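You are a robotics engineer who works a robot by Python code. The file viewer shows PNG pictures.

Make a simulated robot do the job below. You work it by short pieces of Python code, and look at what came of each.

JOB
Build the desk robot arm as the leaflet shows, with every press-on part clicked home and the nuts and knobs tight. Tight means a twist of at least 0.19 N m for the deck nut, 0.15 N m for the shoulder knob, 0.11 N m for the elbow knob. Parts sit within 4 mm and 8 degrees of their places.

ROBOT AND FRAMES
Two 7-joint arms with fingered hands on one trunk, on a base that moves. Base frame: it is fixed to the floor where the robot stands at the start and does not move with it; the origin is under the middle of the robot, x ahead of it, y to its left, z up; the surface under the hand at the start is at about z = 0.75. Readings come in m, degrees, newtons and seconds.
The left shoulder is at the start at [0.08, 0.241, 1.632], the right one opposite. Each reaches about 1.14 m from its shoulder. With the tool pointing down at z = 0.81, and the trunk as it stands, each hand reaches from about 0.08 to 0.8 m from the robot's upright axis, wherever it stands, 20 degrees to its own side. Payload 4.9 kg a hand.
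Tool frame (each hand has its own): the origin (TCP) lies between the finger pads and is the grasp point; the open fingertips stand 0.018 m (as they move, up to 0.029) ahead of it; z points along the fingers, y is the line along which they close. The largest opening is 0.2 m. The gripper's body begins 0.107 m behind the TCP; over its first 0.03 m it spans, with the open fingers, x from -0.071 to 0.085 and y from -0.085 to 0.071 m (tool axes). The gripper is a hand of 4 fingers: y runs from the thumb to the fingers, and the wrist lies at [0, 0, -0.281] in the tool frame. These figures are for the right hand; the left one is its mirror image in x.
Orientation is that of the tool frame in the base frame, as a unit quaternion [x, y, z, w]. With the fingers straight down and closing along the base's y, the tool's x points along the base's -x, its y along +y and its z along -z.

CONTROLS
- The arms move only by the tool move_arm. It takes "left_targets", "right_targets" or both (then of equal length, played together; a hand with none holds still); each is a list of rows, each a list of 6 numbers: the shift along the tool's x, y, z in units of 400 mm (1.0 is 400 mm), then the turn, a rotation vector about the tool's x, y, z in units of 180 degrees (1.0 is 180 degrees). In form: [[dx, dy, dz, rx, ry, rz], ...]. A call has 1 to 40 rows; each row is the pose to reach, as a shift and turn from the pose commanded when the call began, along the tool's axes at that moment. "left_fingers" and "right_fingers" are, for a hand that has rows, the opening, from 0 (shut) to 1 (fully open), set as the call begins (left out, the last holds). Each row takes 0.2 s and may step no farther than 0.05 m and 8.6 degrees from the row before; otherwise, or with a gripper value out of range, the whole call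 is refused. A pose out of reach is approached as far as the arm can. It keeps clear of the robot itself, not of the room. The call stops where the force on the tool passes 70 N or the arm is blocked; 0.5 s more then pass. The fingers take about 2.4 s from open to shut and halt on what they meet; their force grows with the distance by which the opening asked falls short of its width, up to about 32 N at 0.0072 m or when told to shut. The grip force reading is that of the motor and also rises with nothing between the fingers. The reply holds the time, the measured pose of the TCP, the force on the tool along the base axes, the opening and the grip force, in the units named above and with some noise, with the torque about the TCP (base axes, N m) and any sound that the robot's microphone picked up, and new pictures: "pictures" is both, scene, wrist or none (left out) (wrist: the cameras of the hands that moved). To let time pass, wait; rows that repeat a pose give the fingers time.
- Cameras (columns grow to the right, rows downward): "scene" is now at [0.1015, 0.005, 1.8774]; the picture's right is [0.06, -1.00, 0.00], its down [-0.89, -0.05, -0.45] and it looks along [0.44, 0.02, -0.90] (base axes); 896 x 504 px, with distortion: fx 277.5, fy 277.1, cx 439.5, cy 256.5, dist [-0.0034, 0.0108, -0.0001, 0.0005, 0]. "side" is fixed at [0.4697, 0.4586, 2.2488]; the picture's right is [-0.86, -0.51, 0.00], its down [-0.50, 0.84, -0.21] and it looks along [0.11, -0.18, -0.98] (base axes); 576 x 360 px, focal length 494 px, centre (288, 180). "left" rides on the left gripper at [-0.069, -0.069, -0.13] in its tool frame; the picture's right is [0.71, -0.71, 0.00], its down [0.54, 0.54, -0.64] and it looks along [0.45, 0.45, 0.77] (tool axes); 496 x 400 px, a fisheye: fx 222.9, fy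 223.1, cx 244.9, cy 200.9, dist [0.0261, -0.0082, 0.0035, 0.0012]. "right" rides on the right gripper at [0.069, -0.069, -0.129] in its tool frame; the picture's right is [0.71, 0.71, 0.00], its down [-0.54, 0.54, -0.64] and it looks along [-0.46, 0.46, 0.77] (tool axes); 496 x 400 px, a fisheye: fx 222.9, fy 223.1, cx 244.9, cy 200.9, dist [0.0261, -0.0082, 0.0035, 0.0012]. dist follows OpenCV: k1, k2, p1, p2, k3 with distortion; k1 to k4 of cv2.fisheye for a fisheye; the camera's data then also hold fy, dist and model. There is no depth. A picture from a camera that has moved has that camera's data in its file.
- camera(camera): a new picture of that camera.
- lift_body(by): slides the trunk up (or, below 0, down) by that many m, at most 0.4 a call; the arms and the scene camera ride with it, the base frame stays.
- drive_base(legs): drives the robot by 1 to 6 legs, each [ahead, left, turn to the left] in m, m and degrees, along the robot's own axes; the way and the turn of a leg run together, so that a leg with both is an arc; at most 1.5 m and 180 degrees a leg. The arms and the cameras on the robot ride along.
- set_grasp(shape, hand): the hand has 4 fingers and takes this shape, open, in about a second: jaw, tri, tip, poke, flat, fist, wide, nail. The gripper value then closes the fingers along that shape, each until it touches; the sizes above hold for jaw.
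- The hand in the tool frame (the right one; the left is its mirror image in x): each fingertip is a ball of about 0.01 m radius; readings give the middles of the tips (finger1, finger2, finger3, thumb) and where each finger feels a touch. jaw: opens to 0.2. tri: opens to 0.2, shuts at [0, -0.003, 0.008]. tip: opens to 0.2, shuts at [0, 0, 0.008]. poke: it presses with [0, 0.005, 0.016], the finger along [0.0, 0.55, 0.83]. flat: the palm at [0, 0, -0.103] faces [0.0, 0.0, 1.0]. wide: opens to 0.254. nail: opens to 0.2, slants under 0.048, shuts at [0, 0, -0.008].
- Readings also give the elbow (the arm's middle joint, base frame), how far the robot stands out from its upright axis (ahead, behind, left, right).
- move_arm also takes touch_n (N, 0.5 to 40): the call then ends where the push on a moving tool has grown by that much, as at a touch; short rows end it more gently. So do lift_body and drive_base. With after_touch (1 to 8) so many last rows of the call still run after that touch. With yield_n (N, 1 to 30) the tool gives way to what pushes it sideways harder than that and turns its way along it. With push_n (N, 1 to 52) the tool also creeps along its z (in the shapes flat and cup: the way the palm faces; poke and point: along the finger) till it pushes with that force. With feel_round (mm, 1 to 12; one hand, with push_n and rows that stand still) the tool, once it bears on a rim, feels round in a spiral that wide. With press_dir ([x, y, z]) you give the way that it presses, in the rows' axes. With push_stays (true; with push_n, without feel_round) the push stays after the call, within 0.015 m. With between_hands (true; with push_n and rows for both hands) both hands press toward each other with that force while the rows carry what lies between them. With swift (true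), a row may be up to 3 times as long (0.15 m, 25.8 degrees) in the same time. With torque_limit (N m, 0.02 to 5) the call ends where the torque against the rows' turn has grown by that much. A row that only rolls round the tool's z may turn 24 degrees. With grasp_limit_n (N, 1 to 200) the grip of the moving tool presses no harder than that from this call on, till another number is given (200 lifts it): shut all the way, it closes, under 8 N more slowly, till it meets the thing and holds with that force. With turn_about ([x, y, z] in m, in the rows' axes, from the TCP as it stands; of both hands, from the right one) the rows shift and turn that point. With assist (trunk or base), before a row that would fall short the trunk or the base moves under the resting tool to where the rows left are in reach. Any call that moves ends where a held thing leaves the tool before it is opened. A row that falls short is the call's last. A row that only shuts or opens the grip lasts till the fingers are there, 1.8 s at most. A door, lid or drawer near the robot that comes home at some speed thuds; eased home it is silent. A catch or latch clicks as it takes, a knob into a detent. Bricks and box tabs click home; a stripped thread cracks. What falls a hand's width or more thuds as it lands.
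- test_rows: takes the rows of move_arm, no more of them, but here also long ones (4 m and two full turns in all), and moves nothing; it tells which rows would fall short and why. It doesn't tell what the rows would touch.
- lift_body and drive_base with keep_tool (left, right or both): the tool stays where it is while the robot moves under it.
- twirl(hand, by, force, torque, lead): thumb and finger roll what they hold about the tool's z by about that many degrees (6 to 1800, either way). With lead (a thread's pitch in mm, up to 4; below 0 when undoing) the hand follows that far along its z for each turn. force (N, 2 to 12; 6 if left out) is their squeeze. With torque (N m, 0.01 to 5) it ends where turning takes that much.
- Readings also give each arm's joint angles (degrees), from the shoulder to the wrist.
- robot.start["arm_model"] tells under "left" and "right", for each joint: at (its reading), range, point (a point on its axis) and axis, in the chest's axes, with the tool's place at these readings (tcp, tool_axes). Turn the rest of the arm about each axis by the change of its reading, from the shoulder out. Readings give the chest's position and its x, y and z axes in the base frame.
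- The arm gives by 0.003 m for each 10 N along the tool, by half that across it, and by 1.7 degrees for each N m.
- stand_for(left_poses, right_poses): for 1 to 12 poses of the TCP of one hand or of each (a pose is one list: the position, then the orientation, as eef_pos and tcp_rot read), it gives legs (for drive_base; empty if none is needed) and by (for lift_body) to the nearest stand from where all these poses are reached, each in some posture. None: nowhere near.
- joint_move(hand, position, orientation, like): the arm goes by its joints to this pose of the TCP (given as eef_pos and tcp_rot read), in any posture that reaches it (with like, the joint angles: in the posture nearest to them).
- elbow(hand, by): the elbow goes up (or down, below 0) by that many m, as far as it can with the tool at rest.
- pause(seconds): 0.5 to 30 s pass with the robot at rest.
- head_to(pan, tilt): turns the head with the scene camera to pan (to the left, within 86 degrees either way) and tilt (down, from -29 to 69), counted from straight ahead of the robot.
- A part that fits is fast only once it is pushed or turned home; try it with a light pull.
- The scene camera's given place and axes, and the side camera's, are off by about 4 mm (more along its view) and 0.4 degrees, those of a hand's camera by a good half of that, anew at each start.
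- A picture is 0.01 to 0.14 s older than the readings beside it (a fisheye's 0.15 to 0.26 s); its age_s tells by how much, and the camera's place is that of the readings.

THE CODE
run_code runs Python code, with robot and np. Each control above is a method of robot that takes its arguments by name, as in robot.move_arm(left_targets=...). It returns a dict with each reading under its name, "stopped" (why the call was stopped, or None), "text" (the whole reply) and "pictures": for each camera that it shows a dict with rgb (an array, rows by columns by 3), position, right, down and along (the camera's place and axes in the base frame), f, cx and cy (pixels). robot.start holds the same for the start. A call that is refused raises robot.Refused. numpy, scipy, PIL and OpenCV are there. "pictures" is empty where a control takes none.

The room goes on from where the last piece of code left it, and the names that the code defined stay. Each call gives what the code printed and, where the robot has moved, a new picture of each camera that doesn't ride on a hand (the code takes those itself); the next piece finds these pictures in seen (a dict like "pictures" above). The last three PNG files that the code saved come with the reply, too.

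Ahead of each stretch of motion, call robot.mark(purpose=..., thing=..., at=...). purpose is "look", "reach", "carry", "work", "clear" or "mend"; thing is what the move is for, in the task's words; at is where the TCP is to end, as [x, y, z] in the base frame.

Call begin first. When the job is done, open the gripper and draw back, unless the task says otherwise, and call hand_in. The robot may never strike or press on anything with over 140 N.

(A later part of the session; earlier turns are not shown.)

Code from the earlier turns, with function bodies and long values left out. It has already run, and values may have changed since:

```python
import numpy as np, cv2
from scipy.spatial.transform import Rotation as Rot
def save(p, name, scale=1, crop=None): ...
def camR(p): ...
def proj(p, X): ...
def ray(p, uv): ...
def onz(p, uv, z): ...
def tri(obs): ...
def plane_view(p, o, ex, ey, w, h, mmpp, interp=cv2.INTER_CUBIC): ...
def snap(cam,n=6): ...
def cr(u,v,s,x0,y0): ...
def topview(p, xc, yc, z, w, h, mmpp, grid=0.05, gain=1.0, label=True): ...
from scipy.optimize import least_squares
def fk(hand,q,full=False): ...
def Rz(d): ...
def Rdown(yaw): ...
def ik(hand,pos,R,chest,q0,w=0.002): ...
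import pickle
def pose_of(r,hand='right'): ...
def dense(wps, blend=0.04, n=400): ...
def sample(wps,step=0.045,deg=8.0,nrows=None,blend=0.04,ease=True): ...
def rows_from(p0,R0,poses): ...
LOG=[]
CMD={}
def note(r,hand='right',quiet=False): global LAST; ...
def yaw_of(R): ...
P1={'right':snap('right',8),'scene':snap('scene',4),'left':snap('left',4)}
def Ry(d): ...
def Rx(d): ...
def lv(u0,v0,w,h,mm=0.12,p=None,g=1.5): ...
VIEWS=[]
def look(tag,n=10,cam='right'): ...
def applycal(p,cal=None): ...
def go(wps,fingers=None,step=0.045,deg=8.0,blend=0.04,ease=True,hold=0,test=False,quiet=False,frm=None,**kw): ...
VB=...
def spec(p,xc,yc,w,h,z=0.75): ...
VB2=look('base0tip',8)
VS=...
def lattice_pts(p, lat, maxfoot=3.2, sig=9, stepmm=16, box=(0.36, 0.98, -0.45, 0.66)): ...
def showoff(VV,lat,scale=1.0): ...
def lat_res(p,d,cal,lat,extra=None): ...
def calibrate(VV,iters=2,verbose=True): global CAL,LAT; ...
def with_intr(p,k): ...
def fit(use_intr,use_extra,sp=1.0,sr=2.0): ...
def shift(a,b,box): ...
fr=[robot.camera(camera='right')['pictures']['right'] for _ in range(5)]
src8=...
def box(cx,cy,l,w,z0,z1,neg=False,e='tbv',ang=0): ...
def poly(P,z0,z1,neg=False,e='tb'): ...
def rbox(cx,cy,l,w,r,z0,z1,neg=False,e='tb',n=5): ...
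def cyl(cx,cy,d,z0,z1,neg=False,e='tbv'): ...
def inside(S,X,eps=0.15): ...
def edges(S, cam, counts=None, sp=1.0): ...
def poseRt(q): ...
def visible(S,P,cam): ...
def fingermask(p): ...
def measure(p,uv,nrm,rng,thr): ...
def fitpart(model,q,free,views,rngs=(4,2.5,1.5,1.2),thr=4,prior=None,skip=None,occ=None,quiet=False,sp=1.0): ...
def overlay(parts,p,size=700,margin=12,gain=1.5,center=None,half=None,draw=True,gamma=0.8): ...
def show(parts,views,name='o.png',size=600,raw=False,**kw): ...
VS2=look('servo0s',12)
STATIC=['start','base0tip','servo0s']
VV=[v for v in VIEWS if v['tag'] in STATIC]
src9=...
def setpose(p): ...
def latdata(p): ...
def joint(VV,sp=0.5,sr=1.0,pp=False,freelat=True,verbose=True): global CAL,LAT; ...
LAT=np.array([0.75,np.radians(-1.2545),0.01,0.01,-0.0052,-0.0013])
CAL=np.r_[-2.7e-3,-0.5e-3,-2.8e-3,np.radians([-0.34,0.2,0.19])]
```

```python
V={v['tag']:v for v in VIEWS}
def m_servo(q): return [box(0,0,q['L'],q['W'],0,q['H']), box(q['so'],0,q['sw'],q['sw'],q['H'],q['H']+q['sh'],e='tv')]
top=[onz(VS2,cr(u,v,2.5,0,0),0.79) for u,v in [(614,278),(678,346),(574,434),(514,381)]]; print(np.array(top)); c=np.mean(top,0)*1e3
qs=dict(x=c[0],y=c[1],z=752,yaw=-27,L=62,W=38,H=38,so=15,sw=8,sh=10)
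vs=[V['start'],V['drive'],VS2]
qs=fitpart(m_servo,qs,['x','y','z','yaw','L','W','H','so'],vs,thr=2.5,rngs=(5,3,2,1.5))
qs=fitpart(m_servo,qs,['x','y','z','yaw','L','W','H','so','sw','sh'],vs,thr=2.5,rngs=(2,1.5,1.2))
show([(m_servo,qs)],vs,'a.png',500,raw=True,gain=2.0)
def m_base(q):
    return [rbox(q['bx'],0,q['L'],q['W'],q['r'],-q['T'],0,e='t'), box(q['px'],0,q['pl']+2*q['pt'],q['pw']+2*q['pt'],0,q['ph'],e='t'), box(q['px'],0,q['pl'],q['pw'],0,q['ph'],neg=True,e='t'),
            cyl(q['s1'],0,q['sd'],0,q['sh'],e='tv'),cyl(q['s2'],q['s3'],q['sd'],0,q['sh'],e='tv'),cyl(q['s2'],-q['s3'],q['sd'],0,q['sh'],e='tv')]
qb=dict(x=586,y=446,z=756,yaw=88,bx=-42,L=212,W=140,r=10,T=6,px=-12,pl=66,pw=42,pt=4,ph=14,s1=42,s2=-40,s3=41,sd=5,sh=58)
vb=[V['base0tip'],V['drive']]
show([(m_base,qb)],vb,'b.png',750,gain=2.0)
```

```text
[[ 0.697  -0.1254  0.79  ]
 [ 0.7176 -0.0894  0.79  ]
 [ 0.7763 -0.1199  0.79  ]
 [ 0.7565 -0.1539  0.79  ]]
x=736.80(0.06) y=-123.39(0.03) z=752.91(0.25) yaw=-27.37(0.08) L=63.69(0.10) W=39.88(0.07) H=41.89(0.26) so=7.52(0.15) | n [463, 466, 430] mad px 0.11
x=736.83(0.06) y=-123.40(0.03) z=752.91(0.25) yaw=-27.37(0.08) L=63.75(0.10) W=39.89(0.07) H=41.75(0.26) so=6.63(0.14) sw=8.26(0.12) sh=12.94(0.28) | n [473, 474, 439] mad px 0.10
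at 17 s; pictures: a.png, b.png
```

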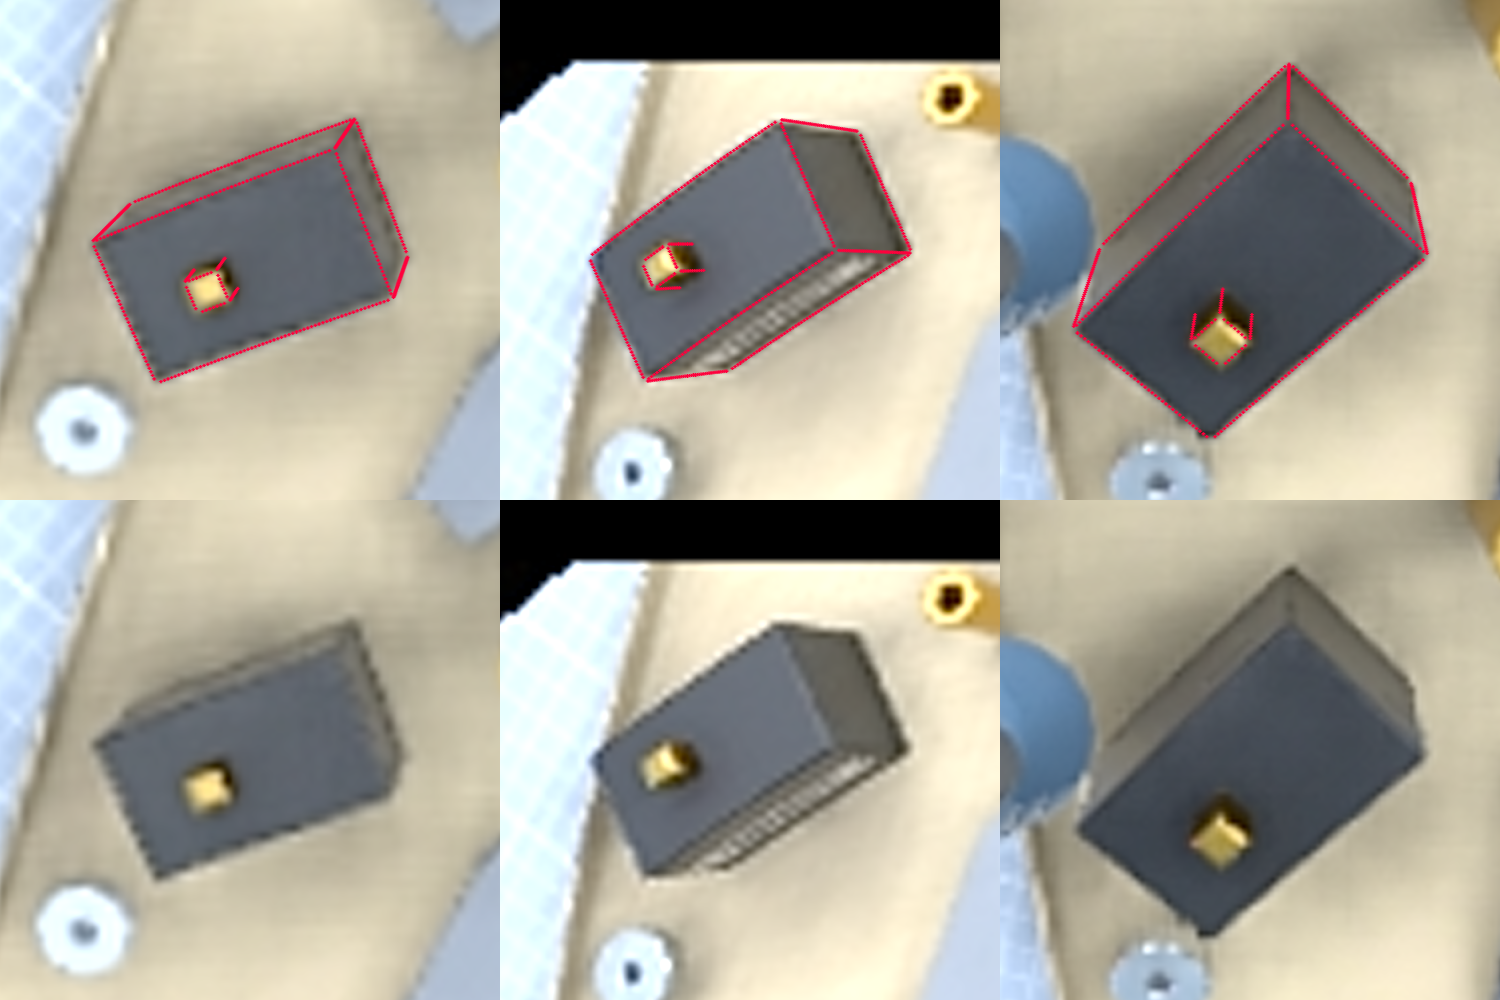

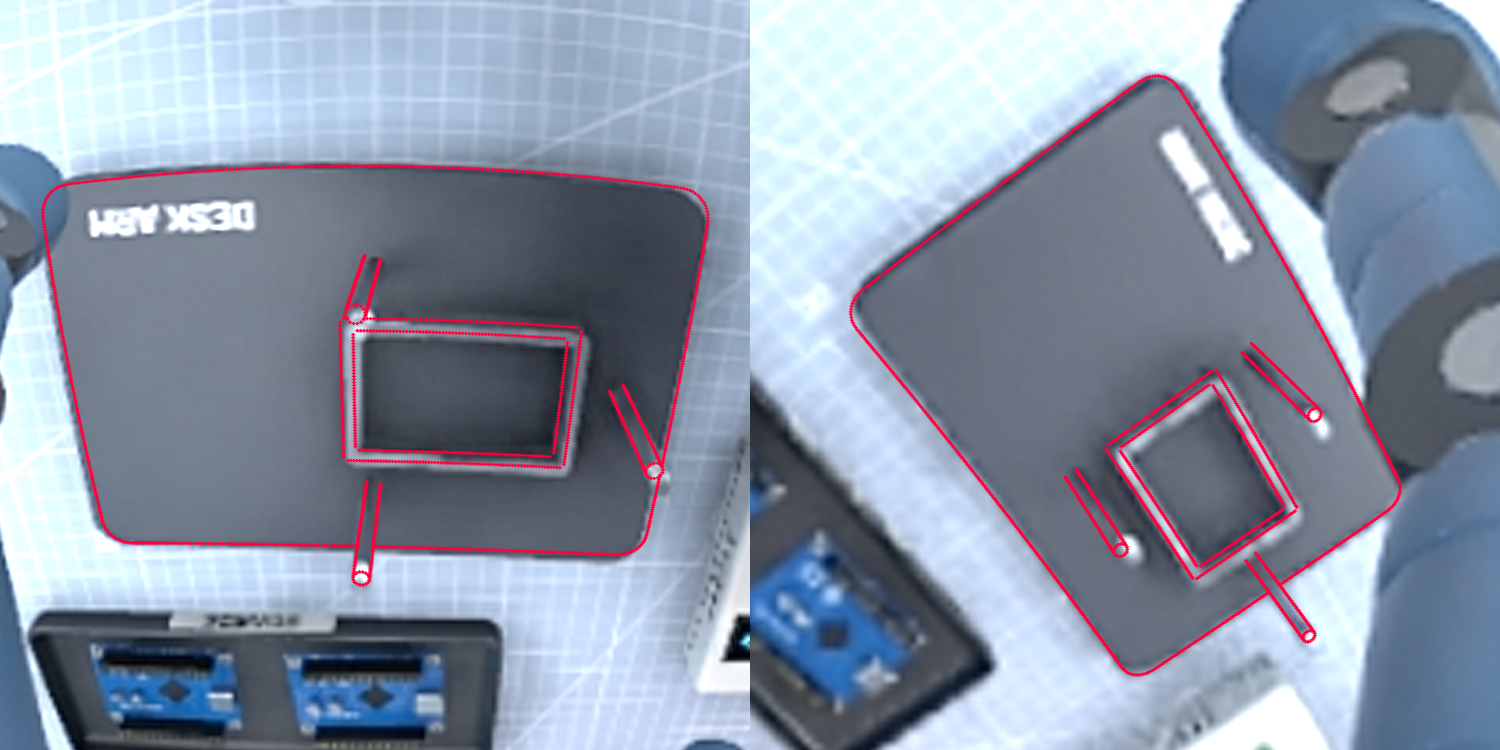

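```python
qb=dict(x=587,y=443,z=758,yaw=88,bx=-39,L=210,W=140,r=10,T=8,px=-7,pl=66,pw=42,pt=4,ph=14,s1=47,s2=-35,s3=41,sd=5,sh=62)
vb=[V['base0tip'],V['drive'],V['base0']]
qb=fitpart(m_base,qb,['x','y','z','yaw','bx','L','W','ph','pl','pw'],vb,thr=2.5,rngs=(3,2,1.5))
qb=fitpart(m_base,qb,['x','y','z','yaw','bx','L','W','r','ph','pl','pw','pt','s1','s2','s3','sd','sh'],vb,thr=2,rngs=(2.5,2,1.5,1.2))
im=np.hstack([overlay([(m_base,qb)],vb[0],700,center=(262,140),half=58,gain=2.4,draw=d) for d in (1,0)])
im2=np.hstack([overlay([(m_base,qb)],vb[1],700,center=(349,150),half=34,gain=2.4,draw=d) for d in (1,0)])
save(np.vstack([im,im2]),'b.png')
save(VS2['rgb']*1.3,'c.png',10,(270,45,385,130))
```

```text
x=586.14(0.04) y=442.55(0.03) z=758.77(0.10) yaw=87.00(0.02) bx=-40.15(0.04) L=211.46(0.10) W=141.64(0.06) ph=15.75(0.08) pl=65.91(0.08) pw=41.62(0.06) | n [1451, 1508, 1456] mad px 0.18
x=586.18(0.04) y=442.92(0.03) z=758.80(0.10) yaw=87.01(0.02) bx=-40.52(0.04) L=211.58(0.10) W=141.73(0.06) r=13.31(0.20) ph=15.29(0.08) pl=64.83(0.08) pw=40.80(0.07) pt=4.68(0.04) s1=45.69(0.07) s2=-36.21(0.05) s3=39.12(0.08) sd=5.44(0.06) sh=62.32(0.15) | n [1474, 1510, 1473] mad px 0.14
at 17 s; pictures: b.png, c.png
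```

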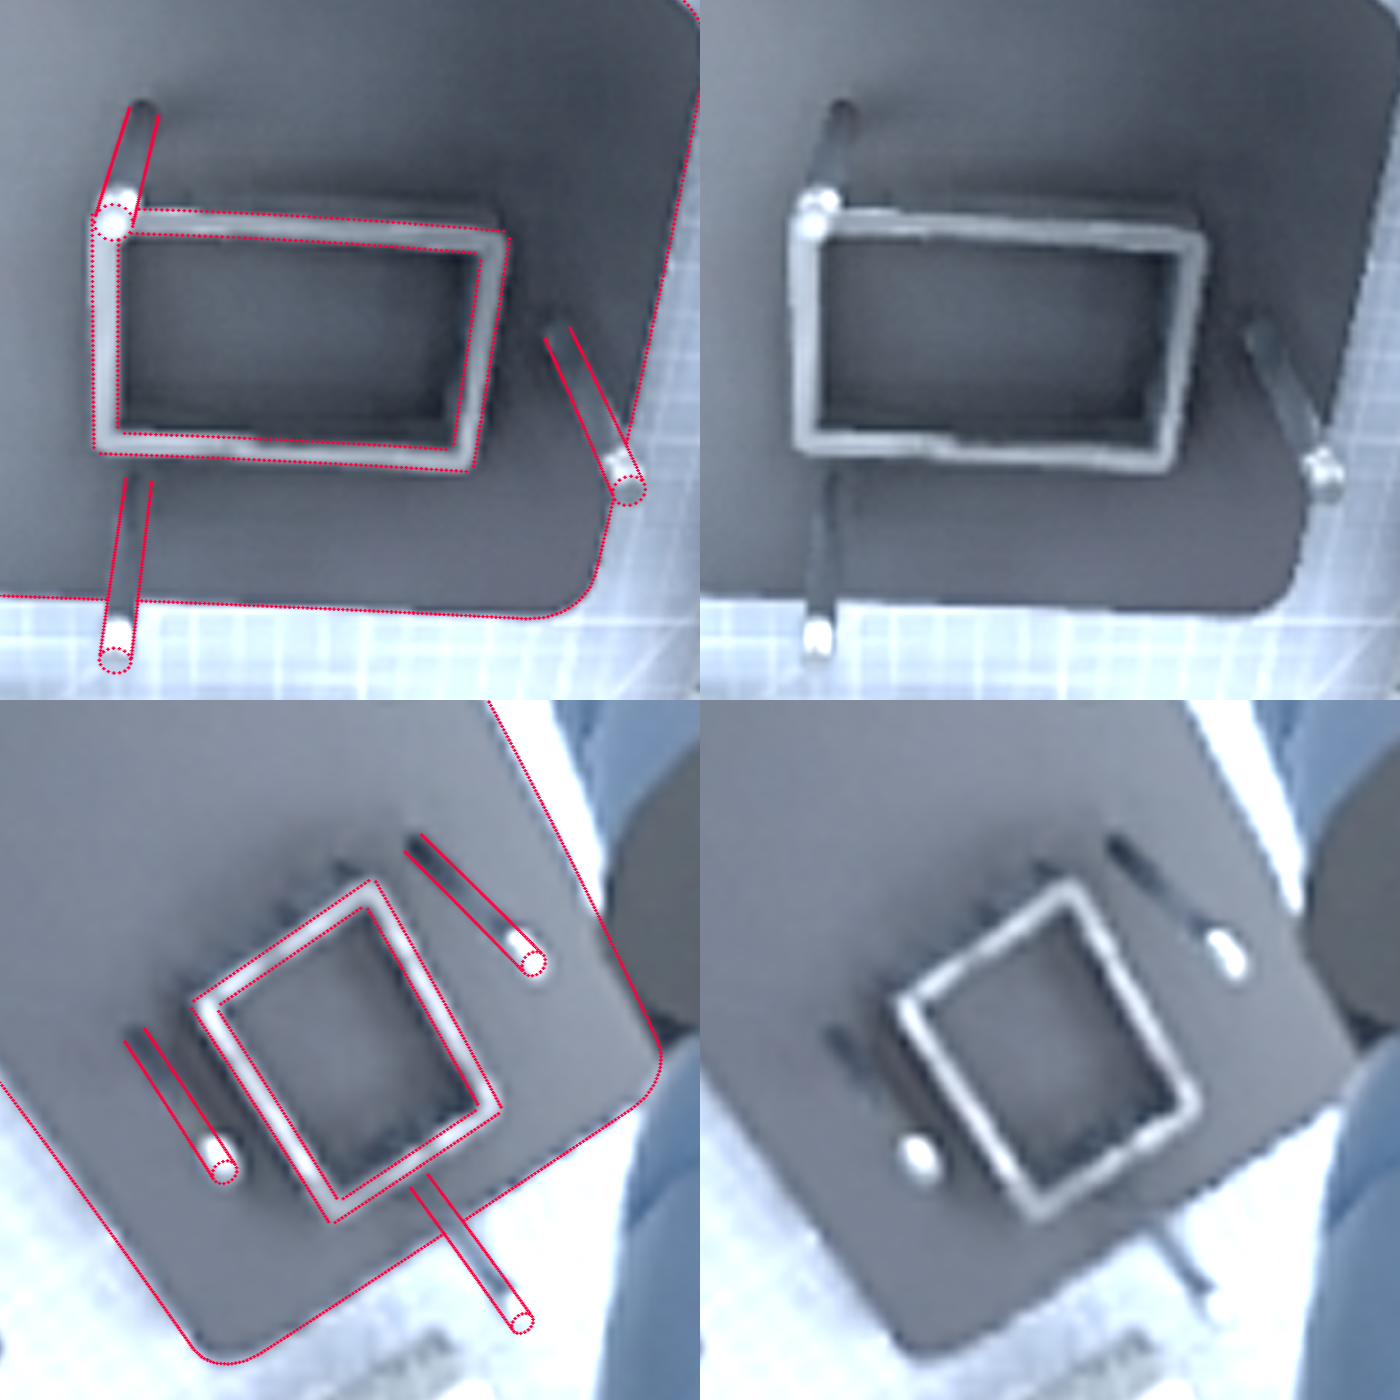

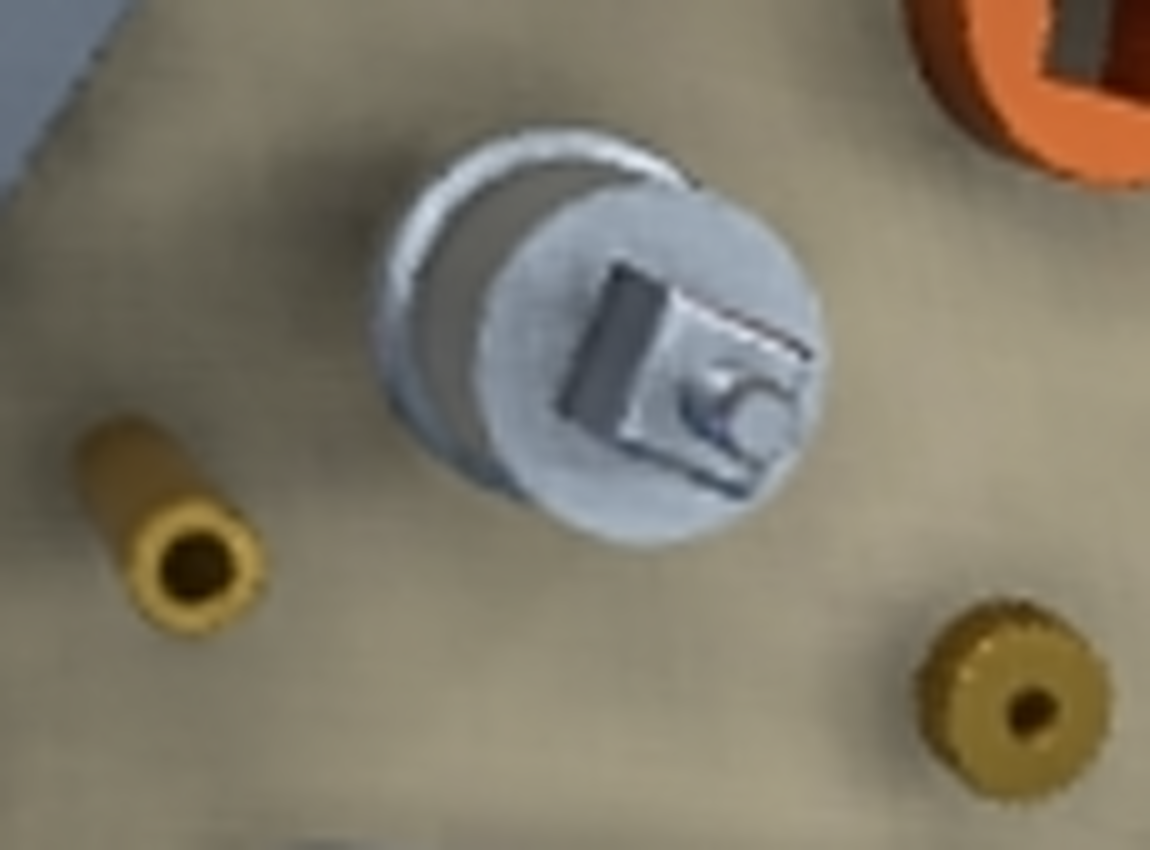

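```python
def m_hub(q):
    z1=q['h0'];z2=z1+q['h1'];z3=z2+q['h2'];z4=z3+q['h3'];z5=z4+q['h4']
    return [cyl(0,0,q['d0'],0,z1,e='bv'),cyl(0,0,q['d1'],z1,z2,e='tb'),cyl(0,0,q['d2'],z2,z3),box(0,0,q['sq'],q['sq'],z3,z4),cyl(0,0,q['d4'],z4,z5)]
vs=[V['start'],V['drive'],VS2]
ctr=tri([(VS2,cr(652,362,10,270,45)),(V['start'],cr(703,525,6,150,0))]); top=tri([(VS2,cr(762,422,10,270,45)),(V['start'],cr(708,541,6,150,0))]); print(ctr,top)
qh=dict(x=ctr[0][0]*1e3,y=ctr[0][1]*1e3,z=753,yaw=3,d0=20,h0=12,d1=40,h1=4,d2=34,h2=ctr[0][2]*1e3-753-16,sq=15,h3=14,d4=6,h4=10)
qh=fitpart(m_hub,qh,['x','y','yaw','h0','d1','d2','h2','sq','h3'],vs,thr=3,rngs=(3,2,1.5))
qh=fitpart(m_hub,qh,['x','y','yaw','h0','h1','d1','d2','h2','sq','h3','d4','h4'],vs,thr=3,rngs=(2,1.5,1.2))
show([(m_hub,qh)],[V['start'],VS2,V['base0tip']],'a.png',500,raw=True,gain=1.3)
RM=np.array([[0.70711,0.70711,0],[-0.54168,0.54168,-0.64279],[-0.45452,0.45452,0.76604]]).T
CT=np.array([0.0695,-0.0695,-0.1293])
def toolcam(p):
    q=dict(p); R=RM@Rot.from_rotvec(CAL[3:]).as_matrix(); q['position']=CT+RM@CAL[:3]; q['right'],q['down'],q['along']=R.T; return q
def onplane(p,uv,n,d):
    r=ray(p,uv); n=np.array(n,float); return p['position']+r*(d-n@p['position'])/(n@r)
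tc=toolcam(VS2)
for nm,uv in [('f1 dip',(1056,178)),('f1 pip',(1056,313))]: print(nm,onplane(tc,cr(*uv,2.5,0,0),(0,1,0),-0.011))
for nm,uv in [('th dip',(447,333)),('th pip',(303,338))]: print(nm,onplane(tc,cr(*uv,2.5,0,0),(1,0,0),0.011))
tc=toolcam(VB)
for nm,uv in [('open th dip',(292,218)),('th pip',(253,322))]: print(nm,onplane(tc,cr(*uv,2.5,0,0),(1,0,0),0.011))
for nm,uv in [('open f1 dip',(935,217)),('f1 pip',(989,321))]: print(nm,onplane(tc,cr(*uv,2.5,0,0),(0,1,0),-0.011))
def drawtips(p,tips,r=0.01,s=3,gain=1.8):
    tc=toolcam(p); im=cv2.resize(np.clip(p['rgb']*gain,0,255).astype(np.uint8),None,fx=s,fy=s,interpolation=cv2.INTER_CUBIC)
    for c in np.array(tips):
        d=c-tc['position']; d/=np.linalg.norm(d); a=np.cross(d,[0,0,1]); a/=np.linalg.norm(a); b=np.cross(d,a)
        t=np.linspace(0,2*np.pi,60); U=(proj(tc,c+r*(np.cos(t)[:,None]*a+np.sin(t)[:,None]*b))+.5)*s-.5
        for u in U: cv2.circle(im,(int(u[0]*8),int(u[1]*8)),8,(255,0,0),-1,cv2.LINE_AA,3)
    return im
save(drawtips(VB,[[0.11,0,0.008],[0,0.11,0.008],[-0.11,0,0.008],[0,-0.11,0.008]])[120:900,150:1350],'b.png')
save(drawtips(VS2,LAST['right_fingertips'])[100:900,200:1450],'c.png')
```

```text
(array([ 0.633 , -0.0565,  0.801 ]), [0.00038649367047213204, 0.00038649367047195006]) (array([ 0.6328, -0.0589,  0.8333]), [0.00037823293090396675, 0.0003782329309038477])
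x=633.60(0.03) y=-56.91(0.06) yaw=0.85(0.48) h0=21.18(0.26) d1=41.12(0.10) d2=35.90(0.06) h2=24.81(0.25) sq=15.28(0.09) h3=15.45(0.21) | n [526, 143, 516] mad px 0.15
x=633.63(0.03) y=-56.90(0.05) yaw=1.74(0.47) h0=23.93(0.30) h1=0.76(0.33) d1=41.33(0.08) d2=35.86(0.06) h2=25.42(0.25) sq=15.44(0.08) h3=15.44(0.21) d4=5.87(0.17) h4=11.01(0.35) | n [558, 157, 544] mad px 0.14
f1 dip [ 0.1299 -0.011  -0.0351]
f1 pip [ 0.1025 -0.011  -0.0649]
th dip [ 0.011  -0.0637 -0.0176]
th pip [ 0.011  -0.0849 -0.0508]
open th dip [ 0.011  -0.1072 -0.0193]
th pip [ 0.011  -0.093  -0.0554]
open f1 dip [ 0.1072 -0.011  -0.018 ]
f1 pip [ 0.0942 -0.011  -0.0568]
at 17 s; pictures: a.png, b.png, c.png
```

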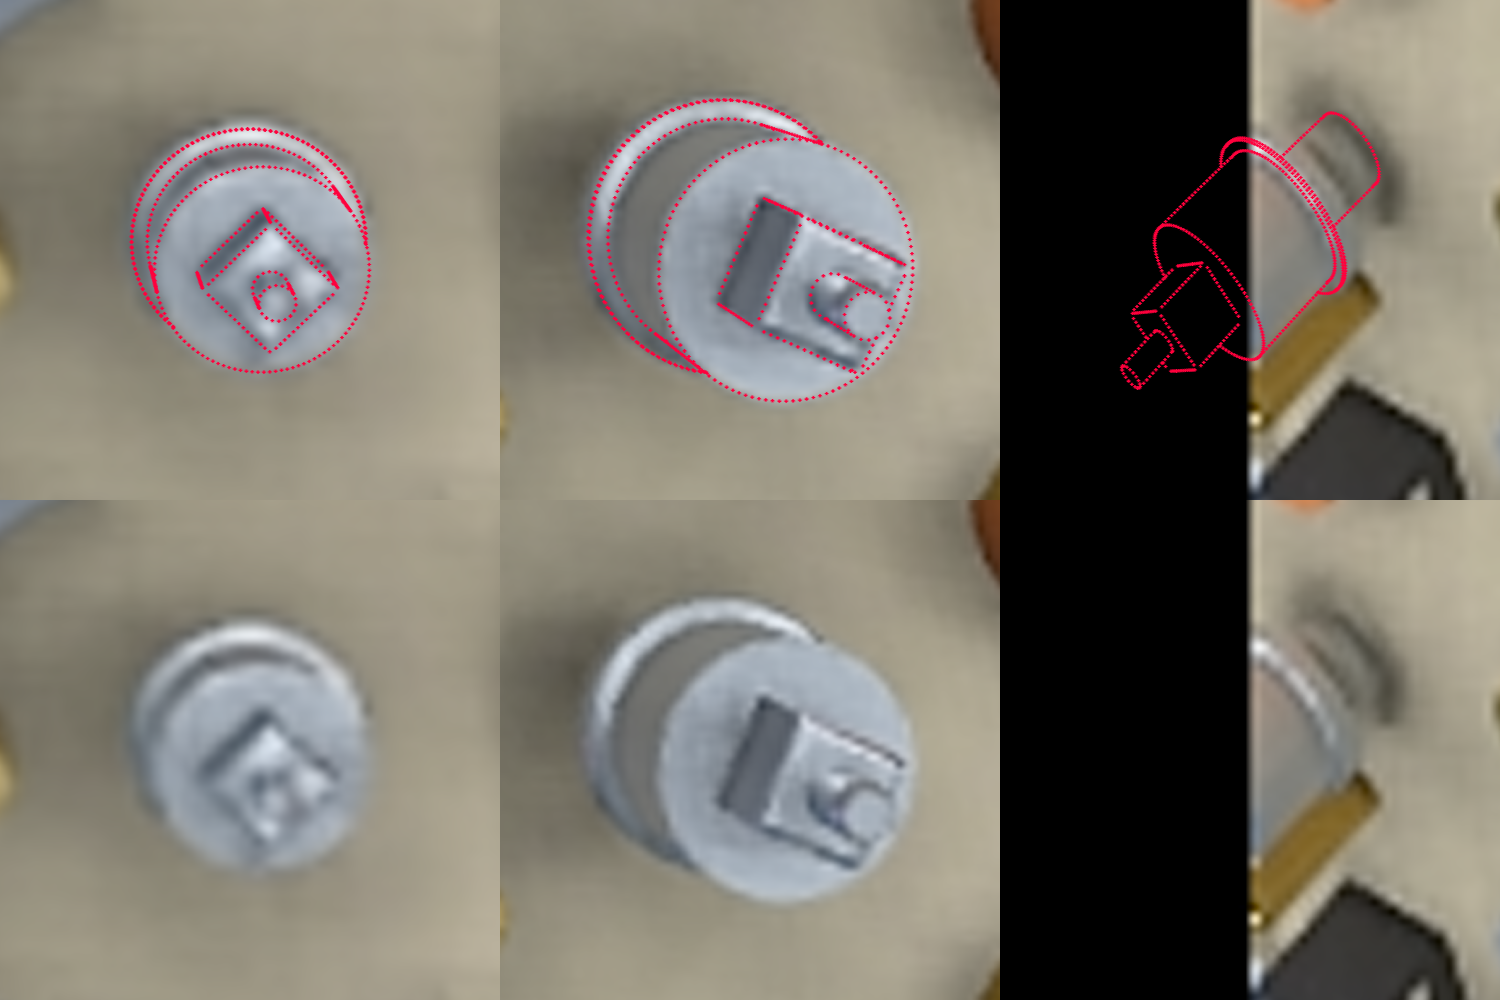

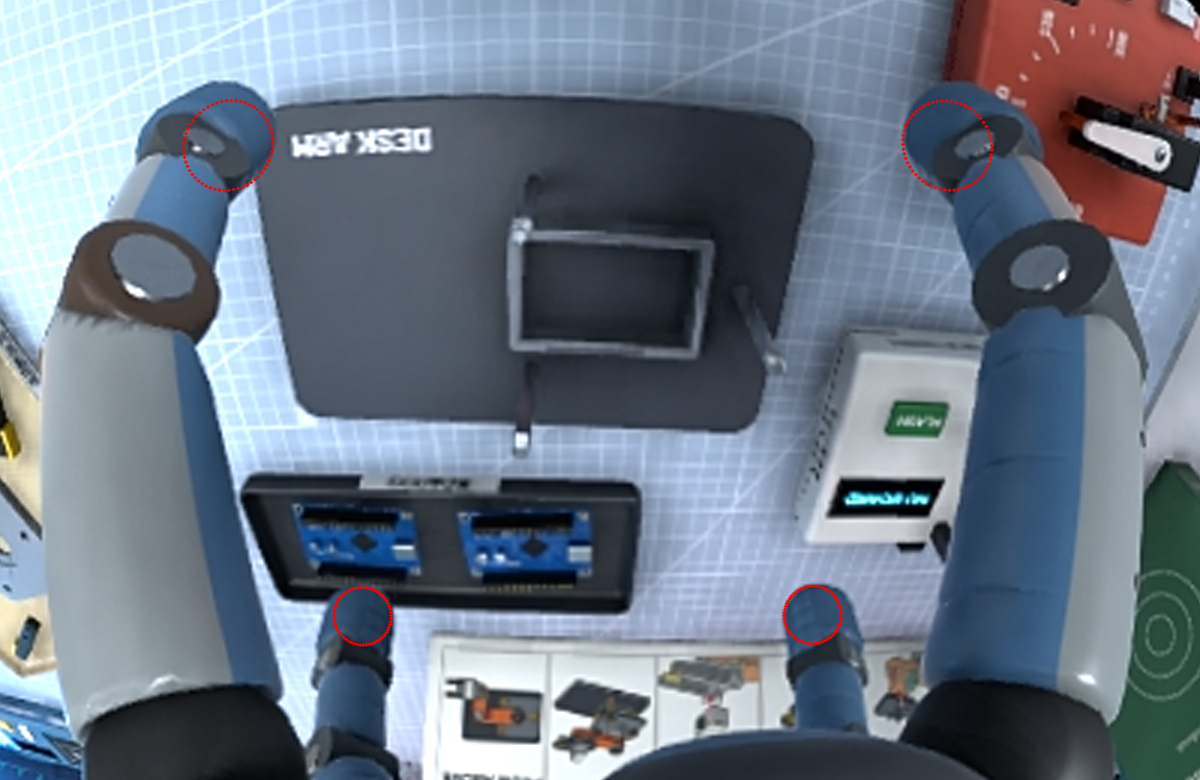

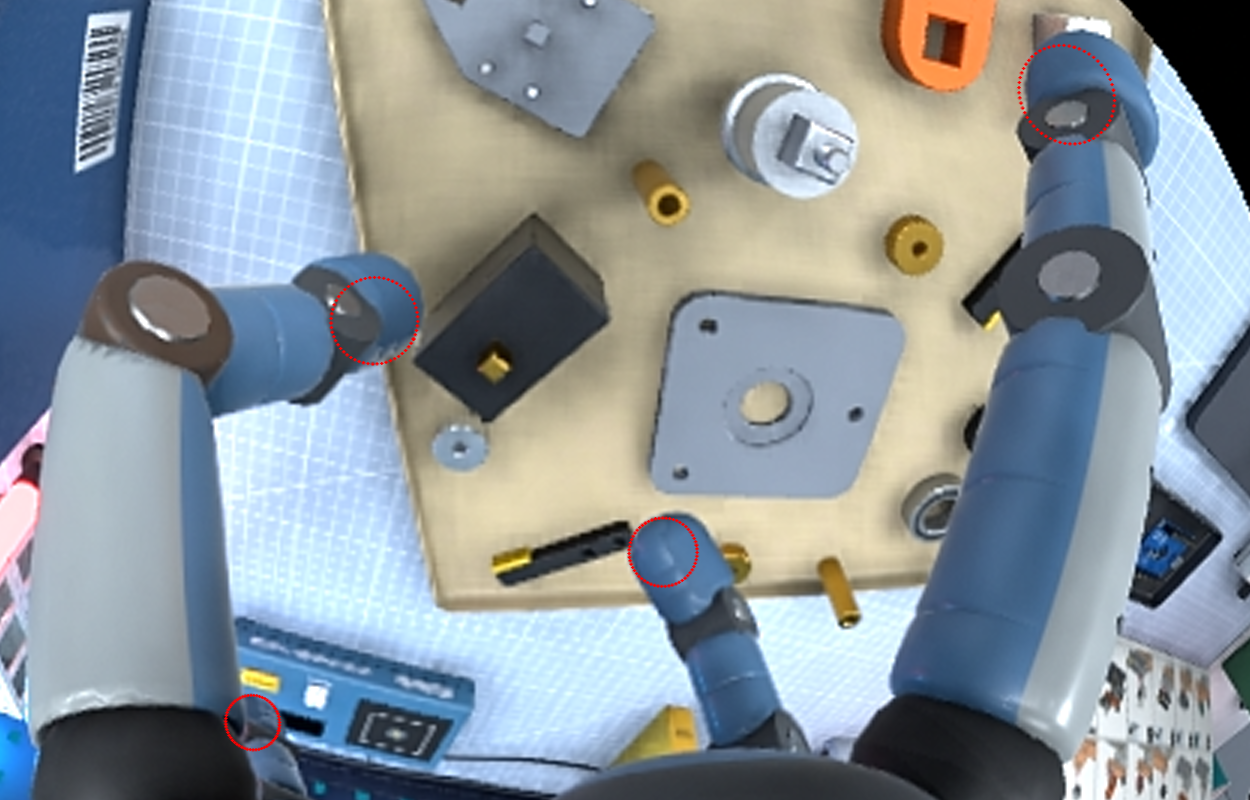

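```python
src10 = r'''
RM=np.array([[0.70711,0.70711,0],[-0.54168,0.54168,-0.64279],[-0.45452,0.45452,0.76604]]).T
CT=np.array([0.0695,-0.0695,-0.1293])
def toolcam(p):
    q=dict(p); R=RM@Rot.from_rotvec(CAL[3:]).as_matrix(); q['position']=CT+RM@CAL[:3]; q['right'],q['down'],q['along']=R.T; return q
def tcp_of(p):
    # TCP pose that goes with a view's (corrected) camera pose
    tc=toolcam(p); R=camR(p)@camR(tc).T; return p['position']-R@tc['position'],R
def actual():
    p=robot.camera(camera='right')['pictures']['right']; R=camR(p)@RM.T; U,_,Vt=np.linalg.svd(R); R=U@Vt
    return p['position']-R@CT,R
def pp(P): print('pos',P[0]*1e3,'yaw %.2f'%yaw_of(P[1]),'z axis deg',np.degrees(P[1][:2,2]))
def grip(v,**kw):
    r=robot.move_arm(right_targets=[[0.]*6],right_fingers=float(v),**kw); note(r); print('   tips',r['right_fingertips']); return r
def mark(purpose,thing,at): robot.mark(purpose=purpose,thing=thing,at=[round(float(v),4) for v in at])
def keep():
    pickle.dump(dict(CAL=CAL,LAT=LAT,Q=Q),open('state.pkl','wb'))
'''
open('lib.py','a').write(src10); exec(src10)
Q={'base':qb,'servo':qs,'hub':qh}
pp(actual()); pp(CMD['right']); pp(pose_of(LAST)); pp(tcp_of(VS2))
g=np.array([qs['x'],qs['y'],792.8])/1e3; Rg=Rdown(qs['yaw']+8)
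mark('reach','base servo',g)
go([(g+[0,0,0.055],Rg),(g,Rg)],fingers=0.32,step=0.03,blend=0.02,frm=tcp_of(VS2))
pp(actual())
if LAST['stopped'] is None:
    grip(0); VG=look('servo_g',10); pp(actual()); save(VG,'r.png',2.5)
```

```text
pos [ 725.2078 -116.3947  884.2801] yaw -27.09 z axis deg [ 0.1707 -0.1891]
pos [ 725. -115.  885.] yaw -27.00 z axis deg [0. 0.]
pos [ 724.6 -116.5  884.1] yaw -26.93 z axis deg [ 0.1694 -0.2761]
pos [ 724.7768 -116.109   883.7118] yaw -27.06 z axis deg [ 0.1743 -0.1942]
t 18.5 stop: None pos [ 0.7378 -0.1205  0.808 ] yaw -18.89 tilt 1.67 F [0.9, 6.5, 34.7] M [1.06, -0.28, -0.01] open 0.0681 grip 0.1
    right_touch : [None, [0.0023, 0.0295, 0.0119], None, None]
    right joints allow a turn about the tool's z of : [260.0, -120.0]
pos [ 737.7078 -118.6837  807.4732] yaw -18.76 z axis deg [0.7809 1.5948]
t 21.6 stop: None pos [ 0.7374 -0.1231  0.8051] yaw -18.89 tilt 0.77 F [0.0, 1.0, 22.6] M [0.27, -0.12, 0.03] open 0.0281 grip 0.1
    left_mean force : [-0.03, 0.04, -0.01]
    right_mean force : [-0.24, 3.64, 29.59]
    right_touch : [None, [0.0003, 0.0142, 0.0064], None, None]
    right joints allow a turn about the tool's z of : [260.0, -120.0]
   tips [[0.1445, 0.0, -0.0125], [-0.0005, 0.0198, -0.0046], [-0.1449, -0.0005, -0.0123], [0.0004, -0.0065, 0.0066]]
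pos [ 736.7326 -122.3497  804.1489] yaw -18.92 z axis deg [0.512  0.4649]
at 22 s; pictures: scene, side, r.png
```

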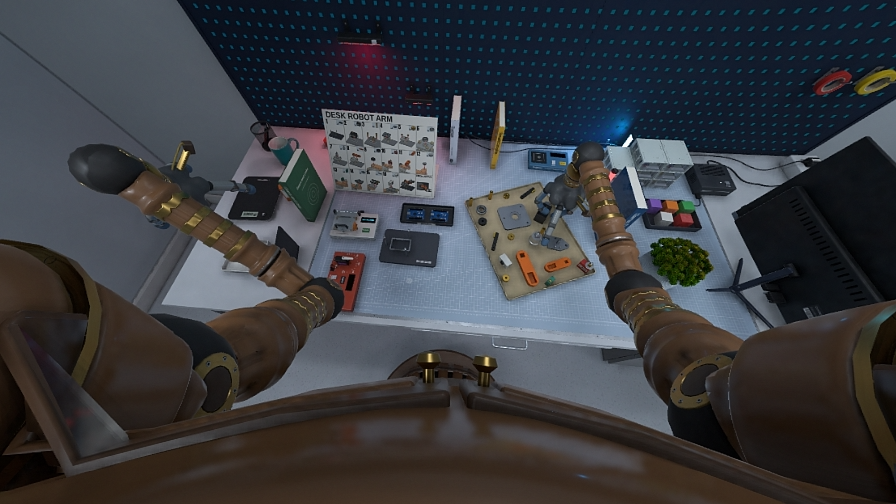

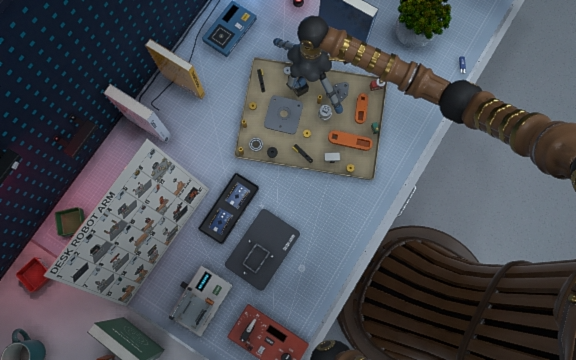

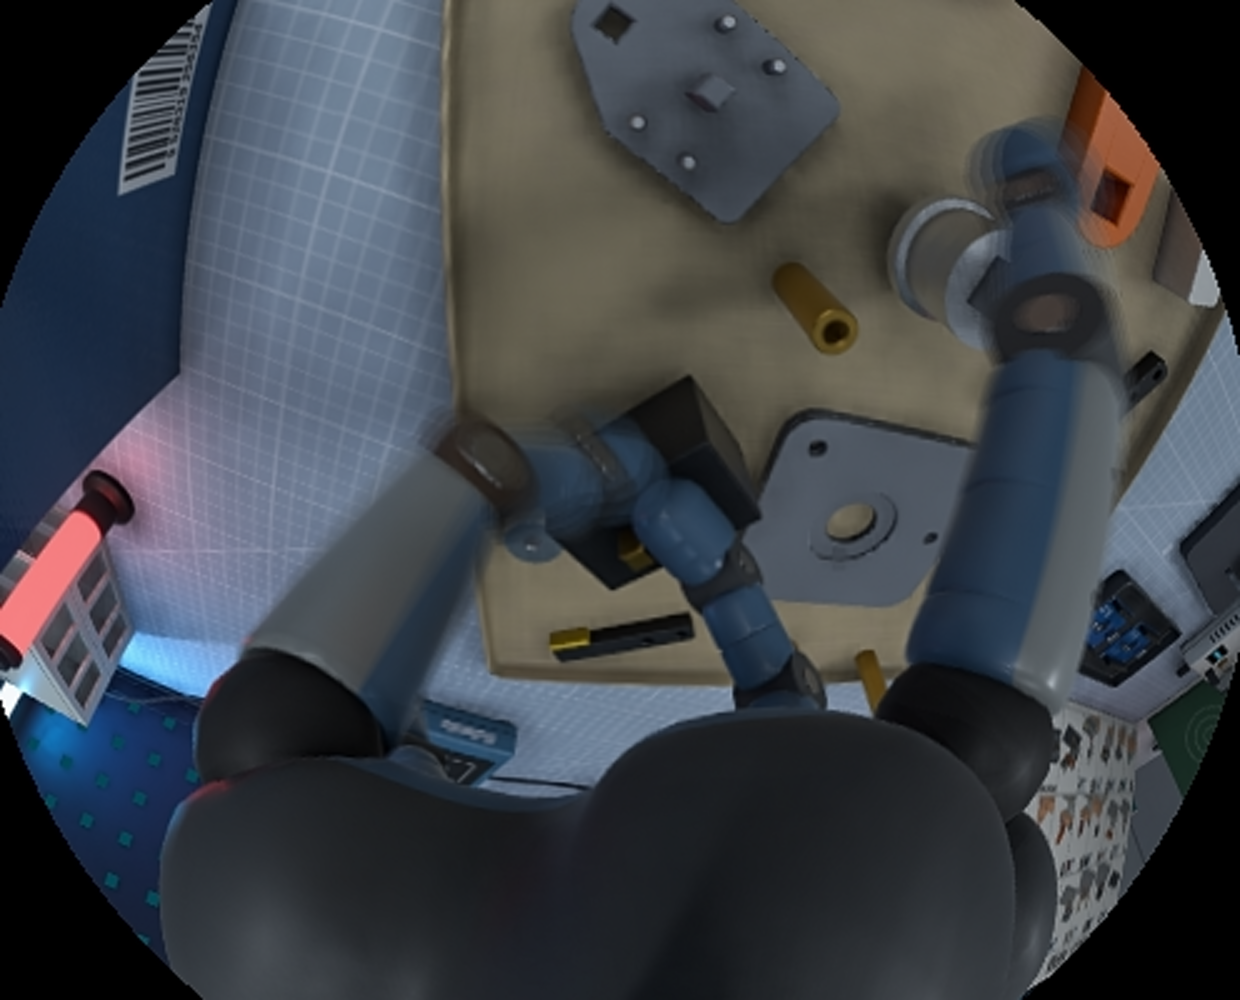

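```python
print(LOG[-2]['text'][LOG[-2]['text'].find('right_eef'):]); 
VG=look('servo_g2',6); VG['static']=False
q2=fitpart(m_servo,qs,['x','y','yaw'],[VG],thr=2.5,rngs=(14,10,6,3,2,1.5))
show([(m_servo,qs),(m_servo,q2)],[VG],'a.png',750,raw=True,gain=2.0,margin=30)
pp(actual())
```

```text
right_eef_pos: [0.7378, -0.1205, 0.808]
right_tcp_rot: [0.164, 0.986, 0.014, 0.004]
right_force: [0.9, 6.5, 34.7]
right_moment: [1.06, -0.28, -0.01]
right_opening: 0.0681
right_grip_force: 0.1
right_shape: tip
right_fingertips: [[0.1457, -0.0006, -0.0127], [0.0019, 0.0333, 0.002], [-0.1463, 0.0001, -0.0133], [0.0, -0.0421, 0.008]]
right_touch: [-, [0.0023, 0.0295, 0.0119], -, -]
right_joint angles: [40.9, 36.6, -49.8, 70.9, 28.9, -94.8, -65.3]
right_elbow: [0.3191, -0.1533, 1.0842]
right joints allow a turn about the tool's z of: [260.0, -120.0]
trunk travel left (down, up): [-0.445, 0.395]
robot x, y, heading: [0.0017, 0.2515, 0.2]
stands out: [0.892, 0.3, 0.773, 0.483]
chest position: [0.0009, 0.2555, 1.4263]
chest axes: [[1.0, 0.0015, -0.0012], [-0.0015, 1.0, -0.0021], [0.0012, 0.0022, 1.0]]
head pan, tilt: [3.3, 63.3]
x=740.63(0.09) y=-115.89(0.07) yaw=-28.25(0.16) | n [151] mad px 0.23
pos [ 736.9028 -121.4955  803.2421] yaw -19.00 z axis deg [0.3829 0.5879]
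at 23 s; pictures: a.png
```

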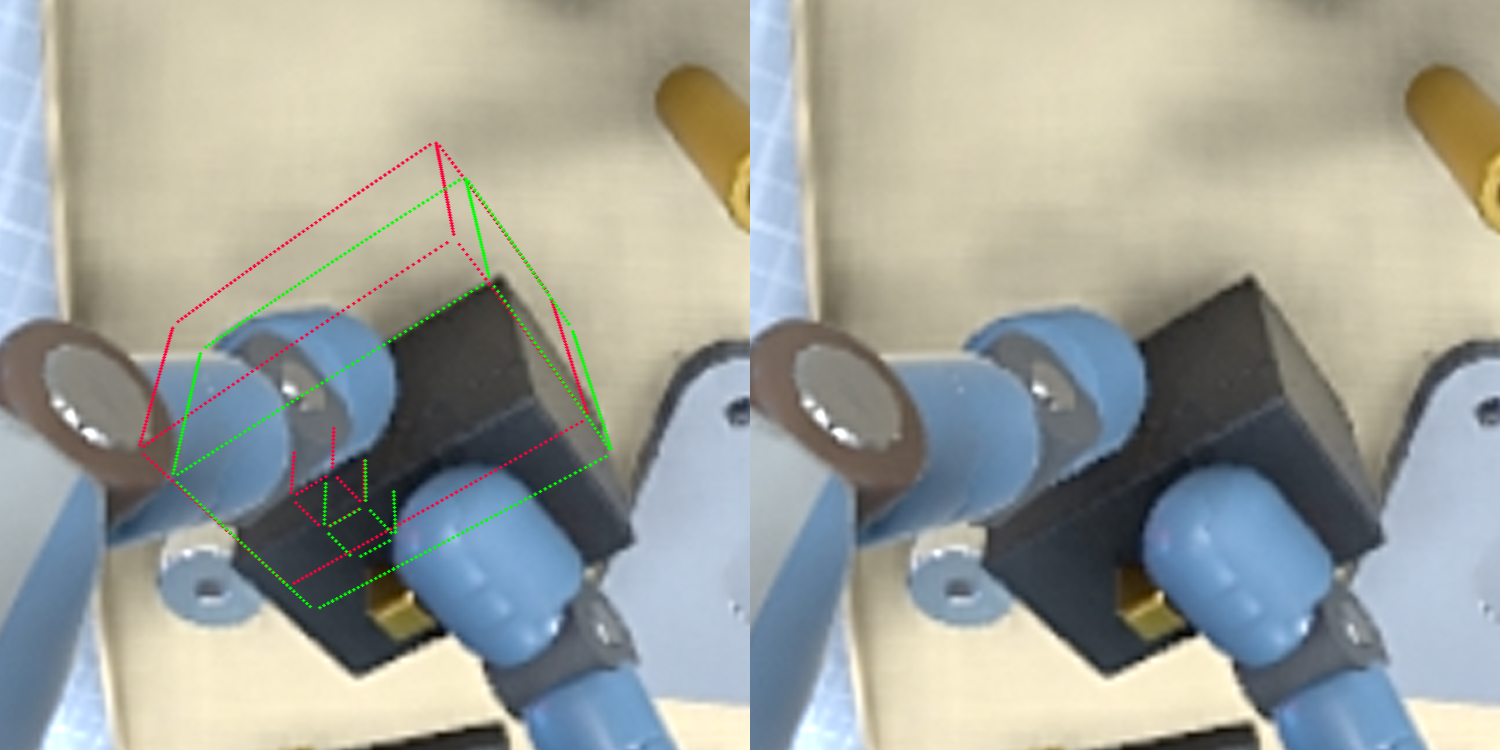

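```python
a=topview(VS2,0.72,-0.08,0.757,0.26,0.28,0.4,gain=1.6); b=topview(VG,0.72,-0.08,0.757,0.26,0.28,0.4,gain=1.8)
save(np.hstack([a,b]),'a.png')
s2=snap('side',6); c2=snap('scene',6)
a=topview(P1['scene'],0.72,-0.08,0.757,0.26,0.28,0.4,gain=1.3); b=topview(c2,0.72,-0.08,0.757,0.26,0.28,0.4,gain=1.3)
save(np.hstack([a,b]),'b.png')
save(VG['rgb']*1.4,'r.png',2.5)
```

```text
at 23 s; pictures: a.png, b.png, r.png
```

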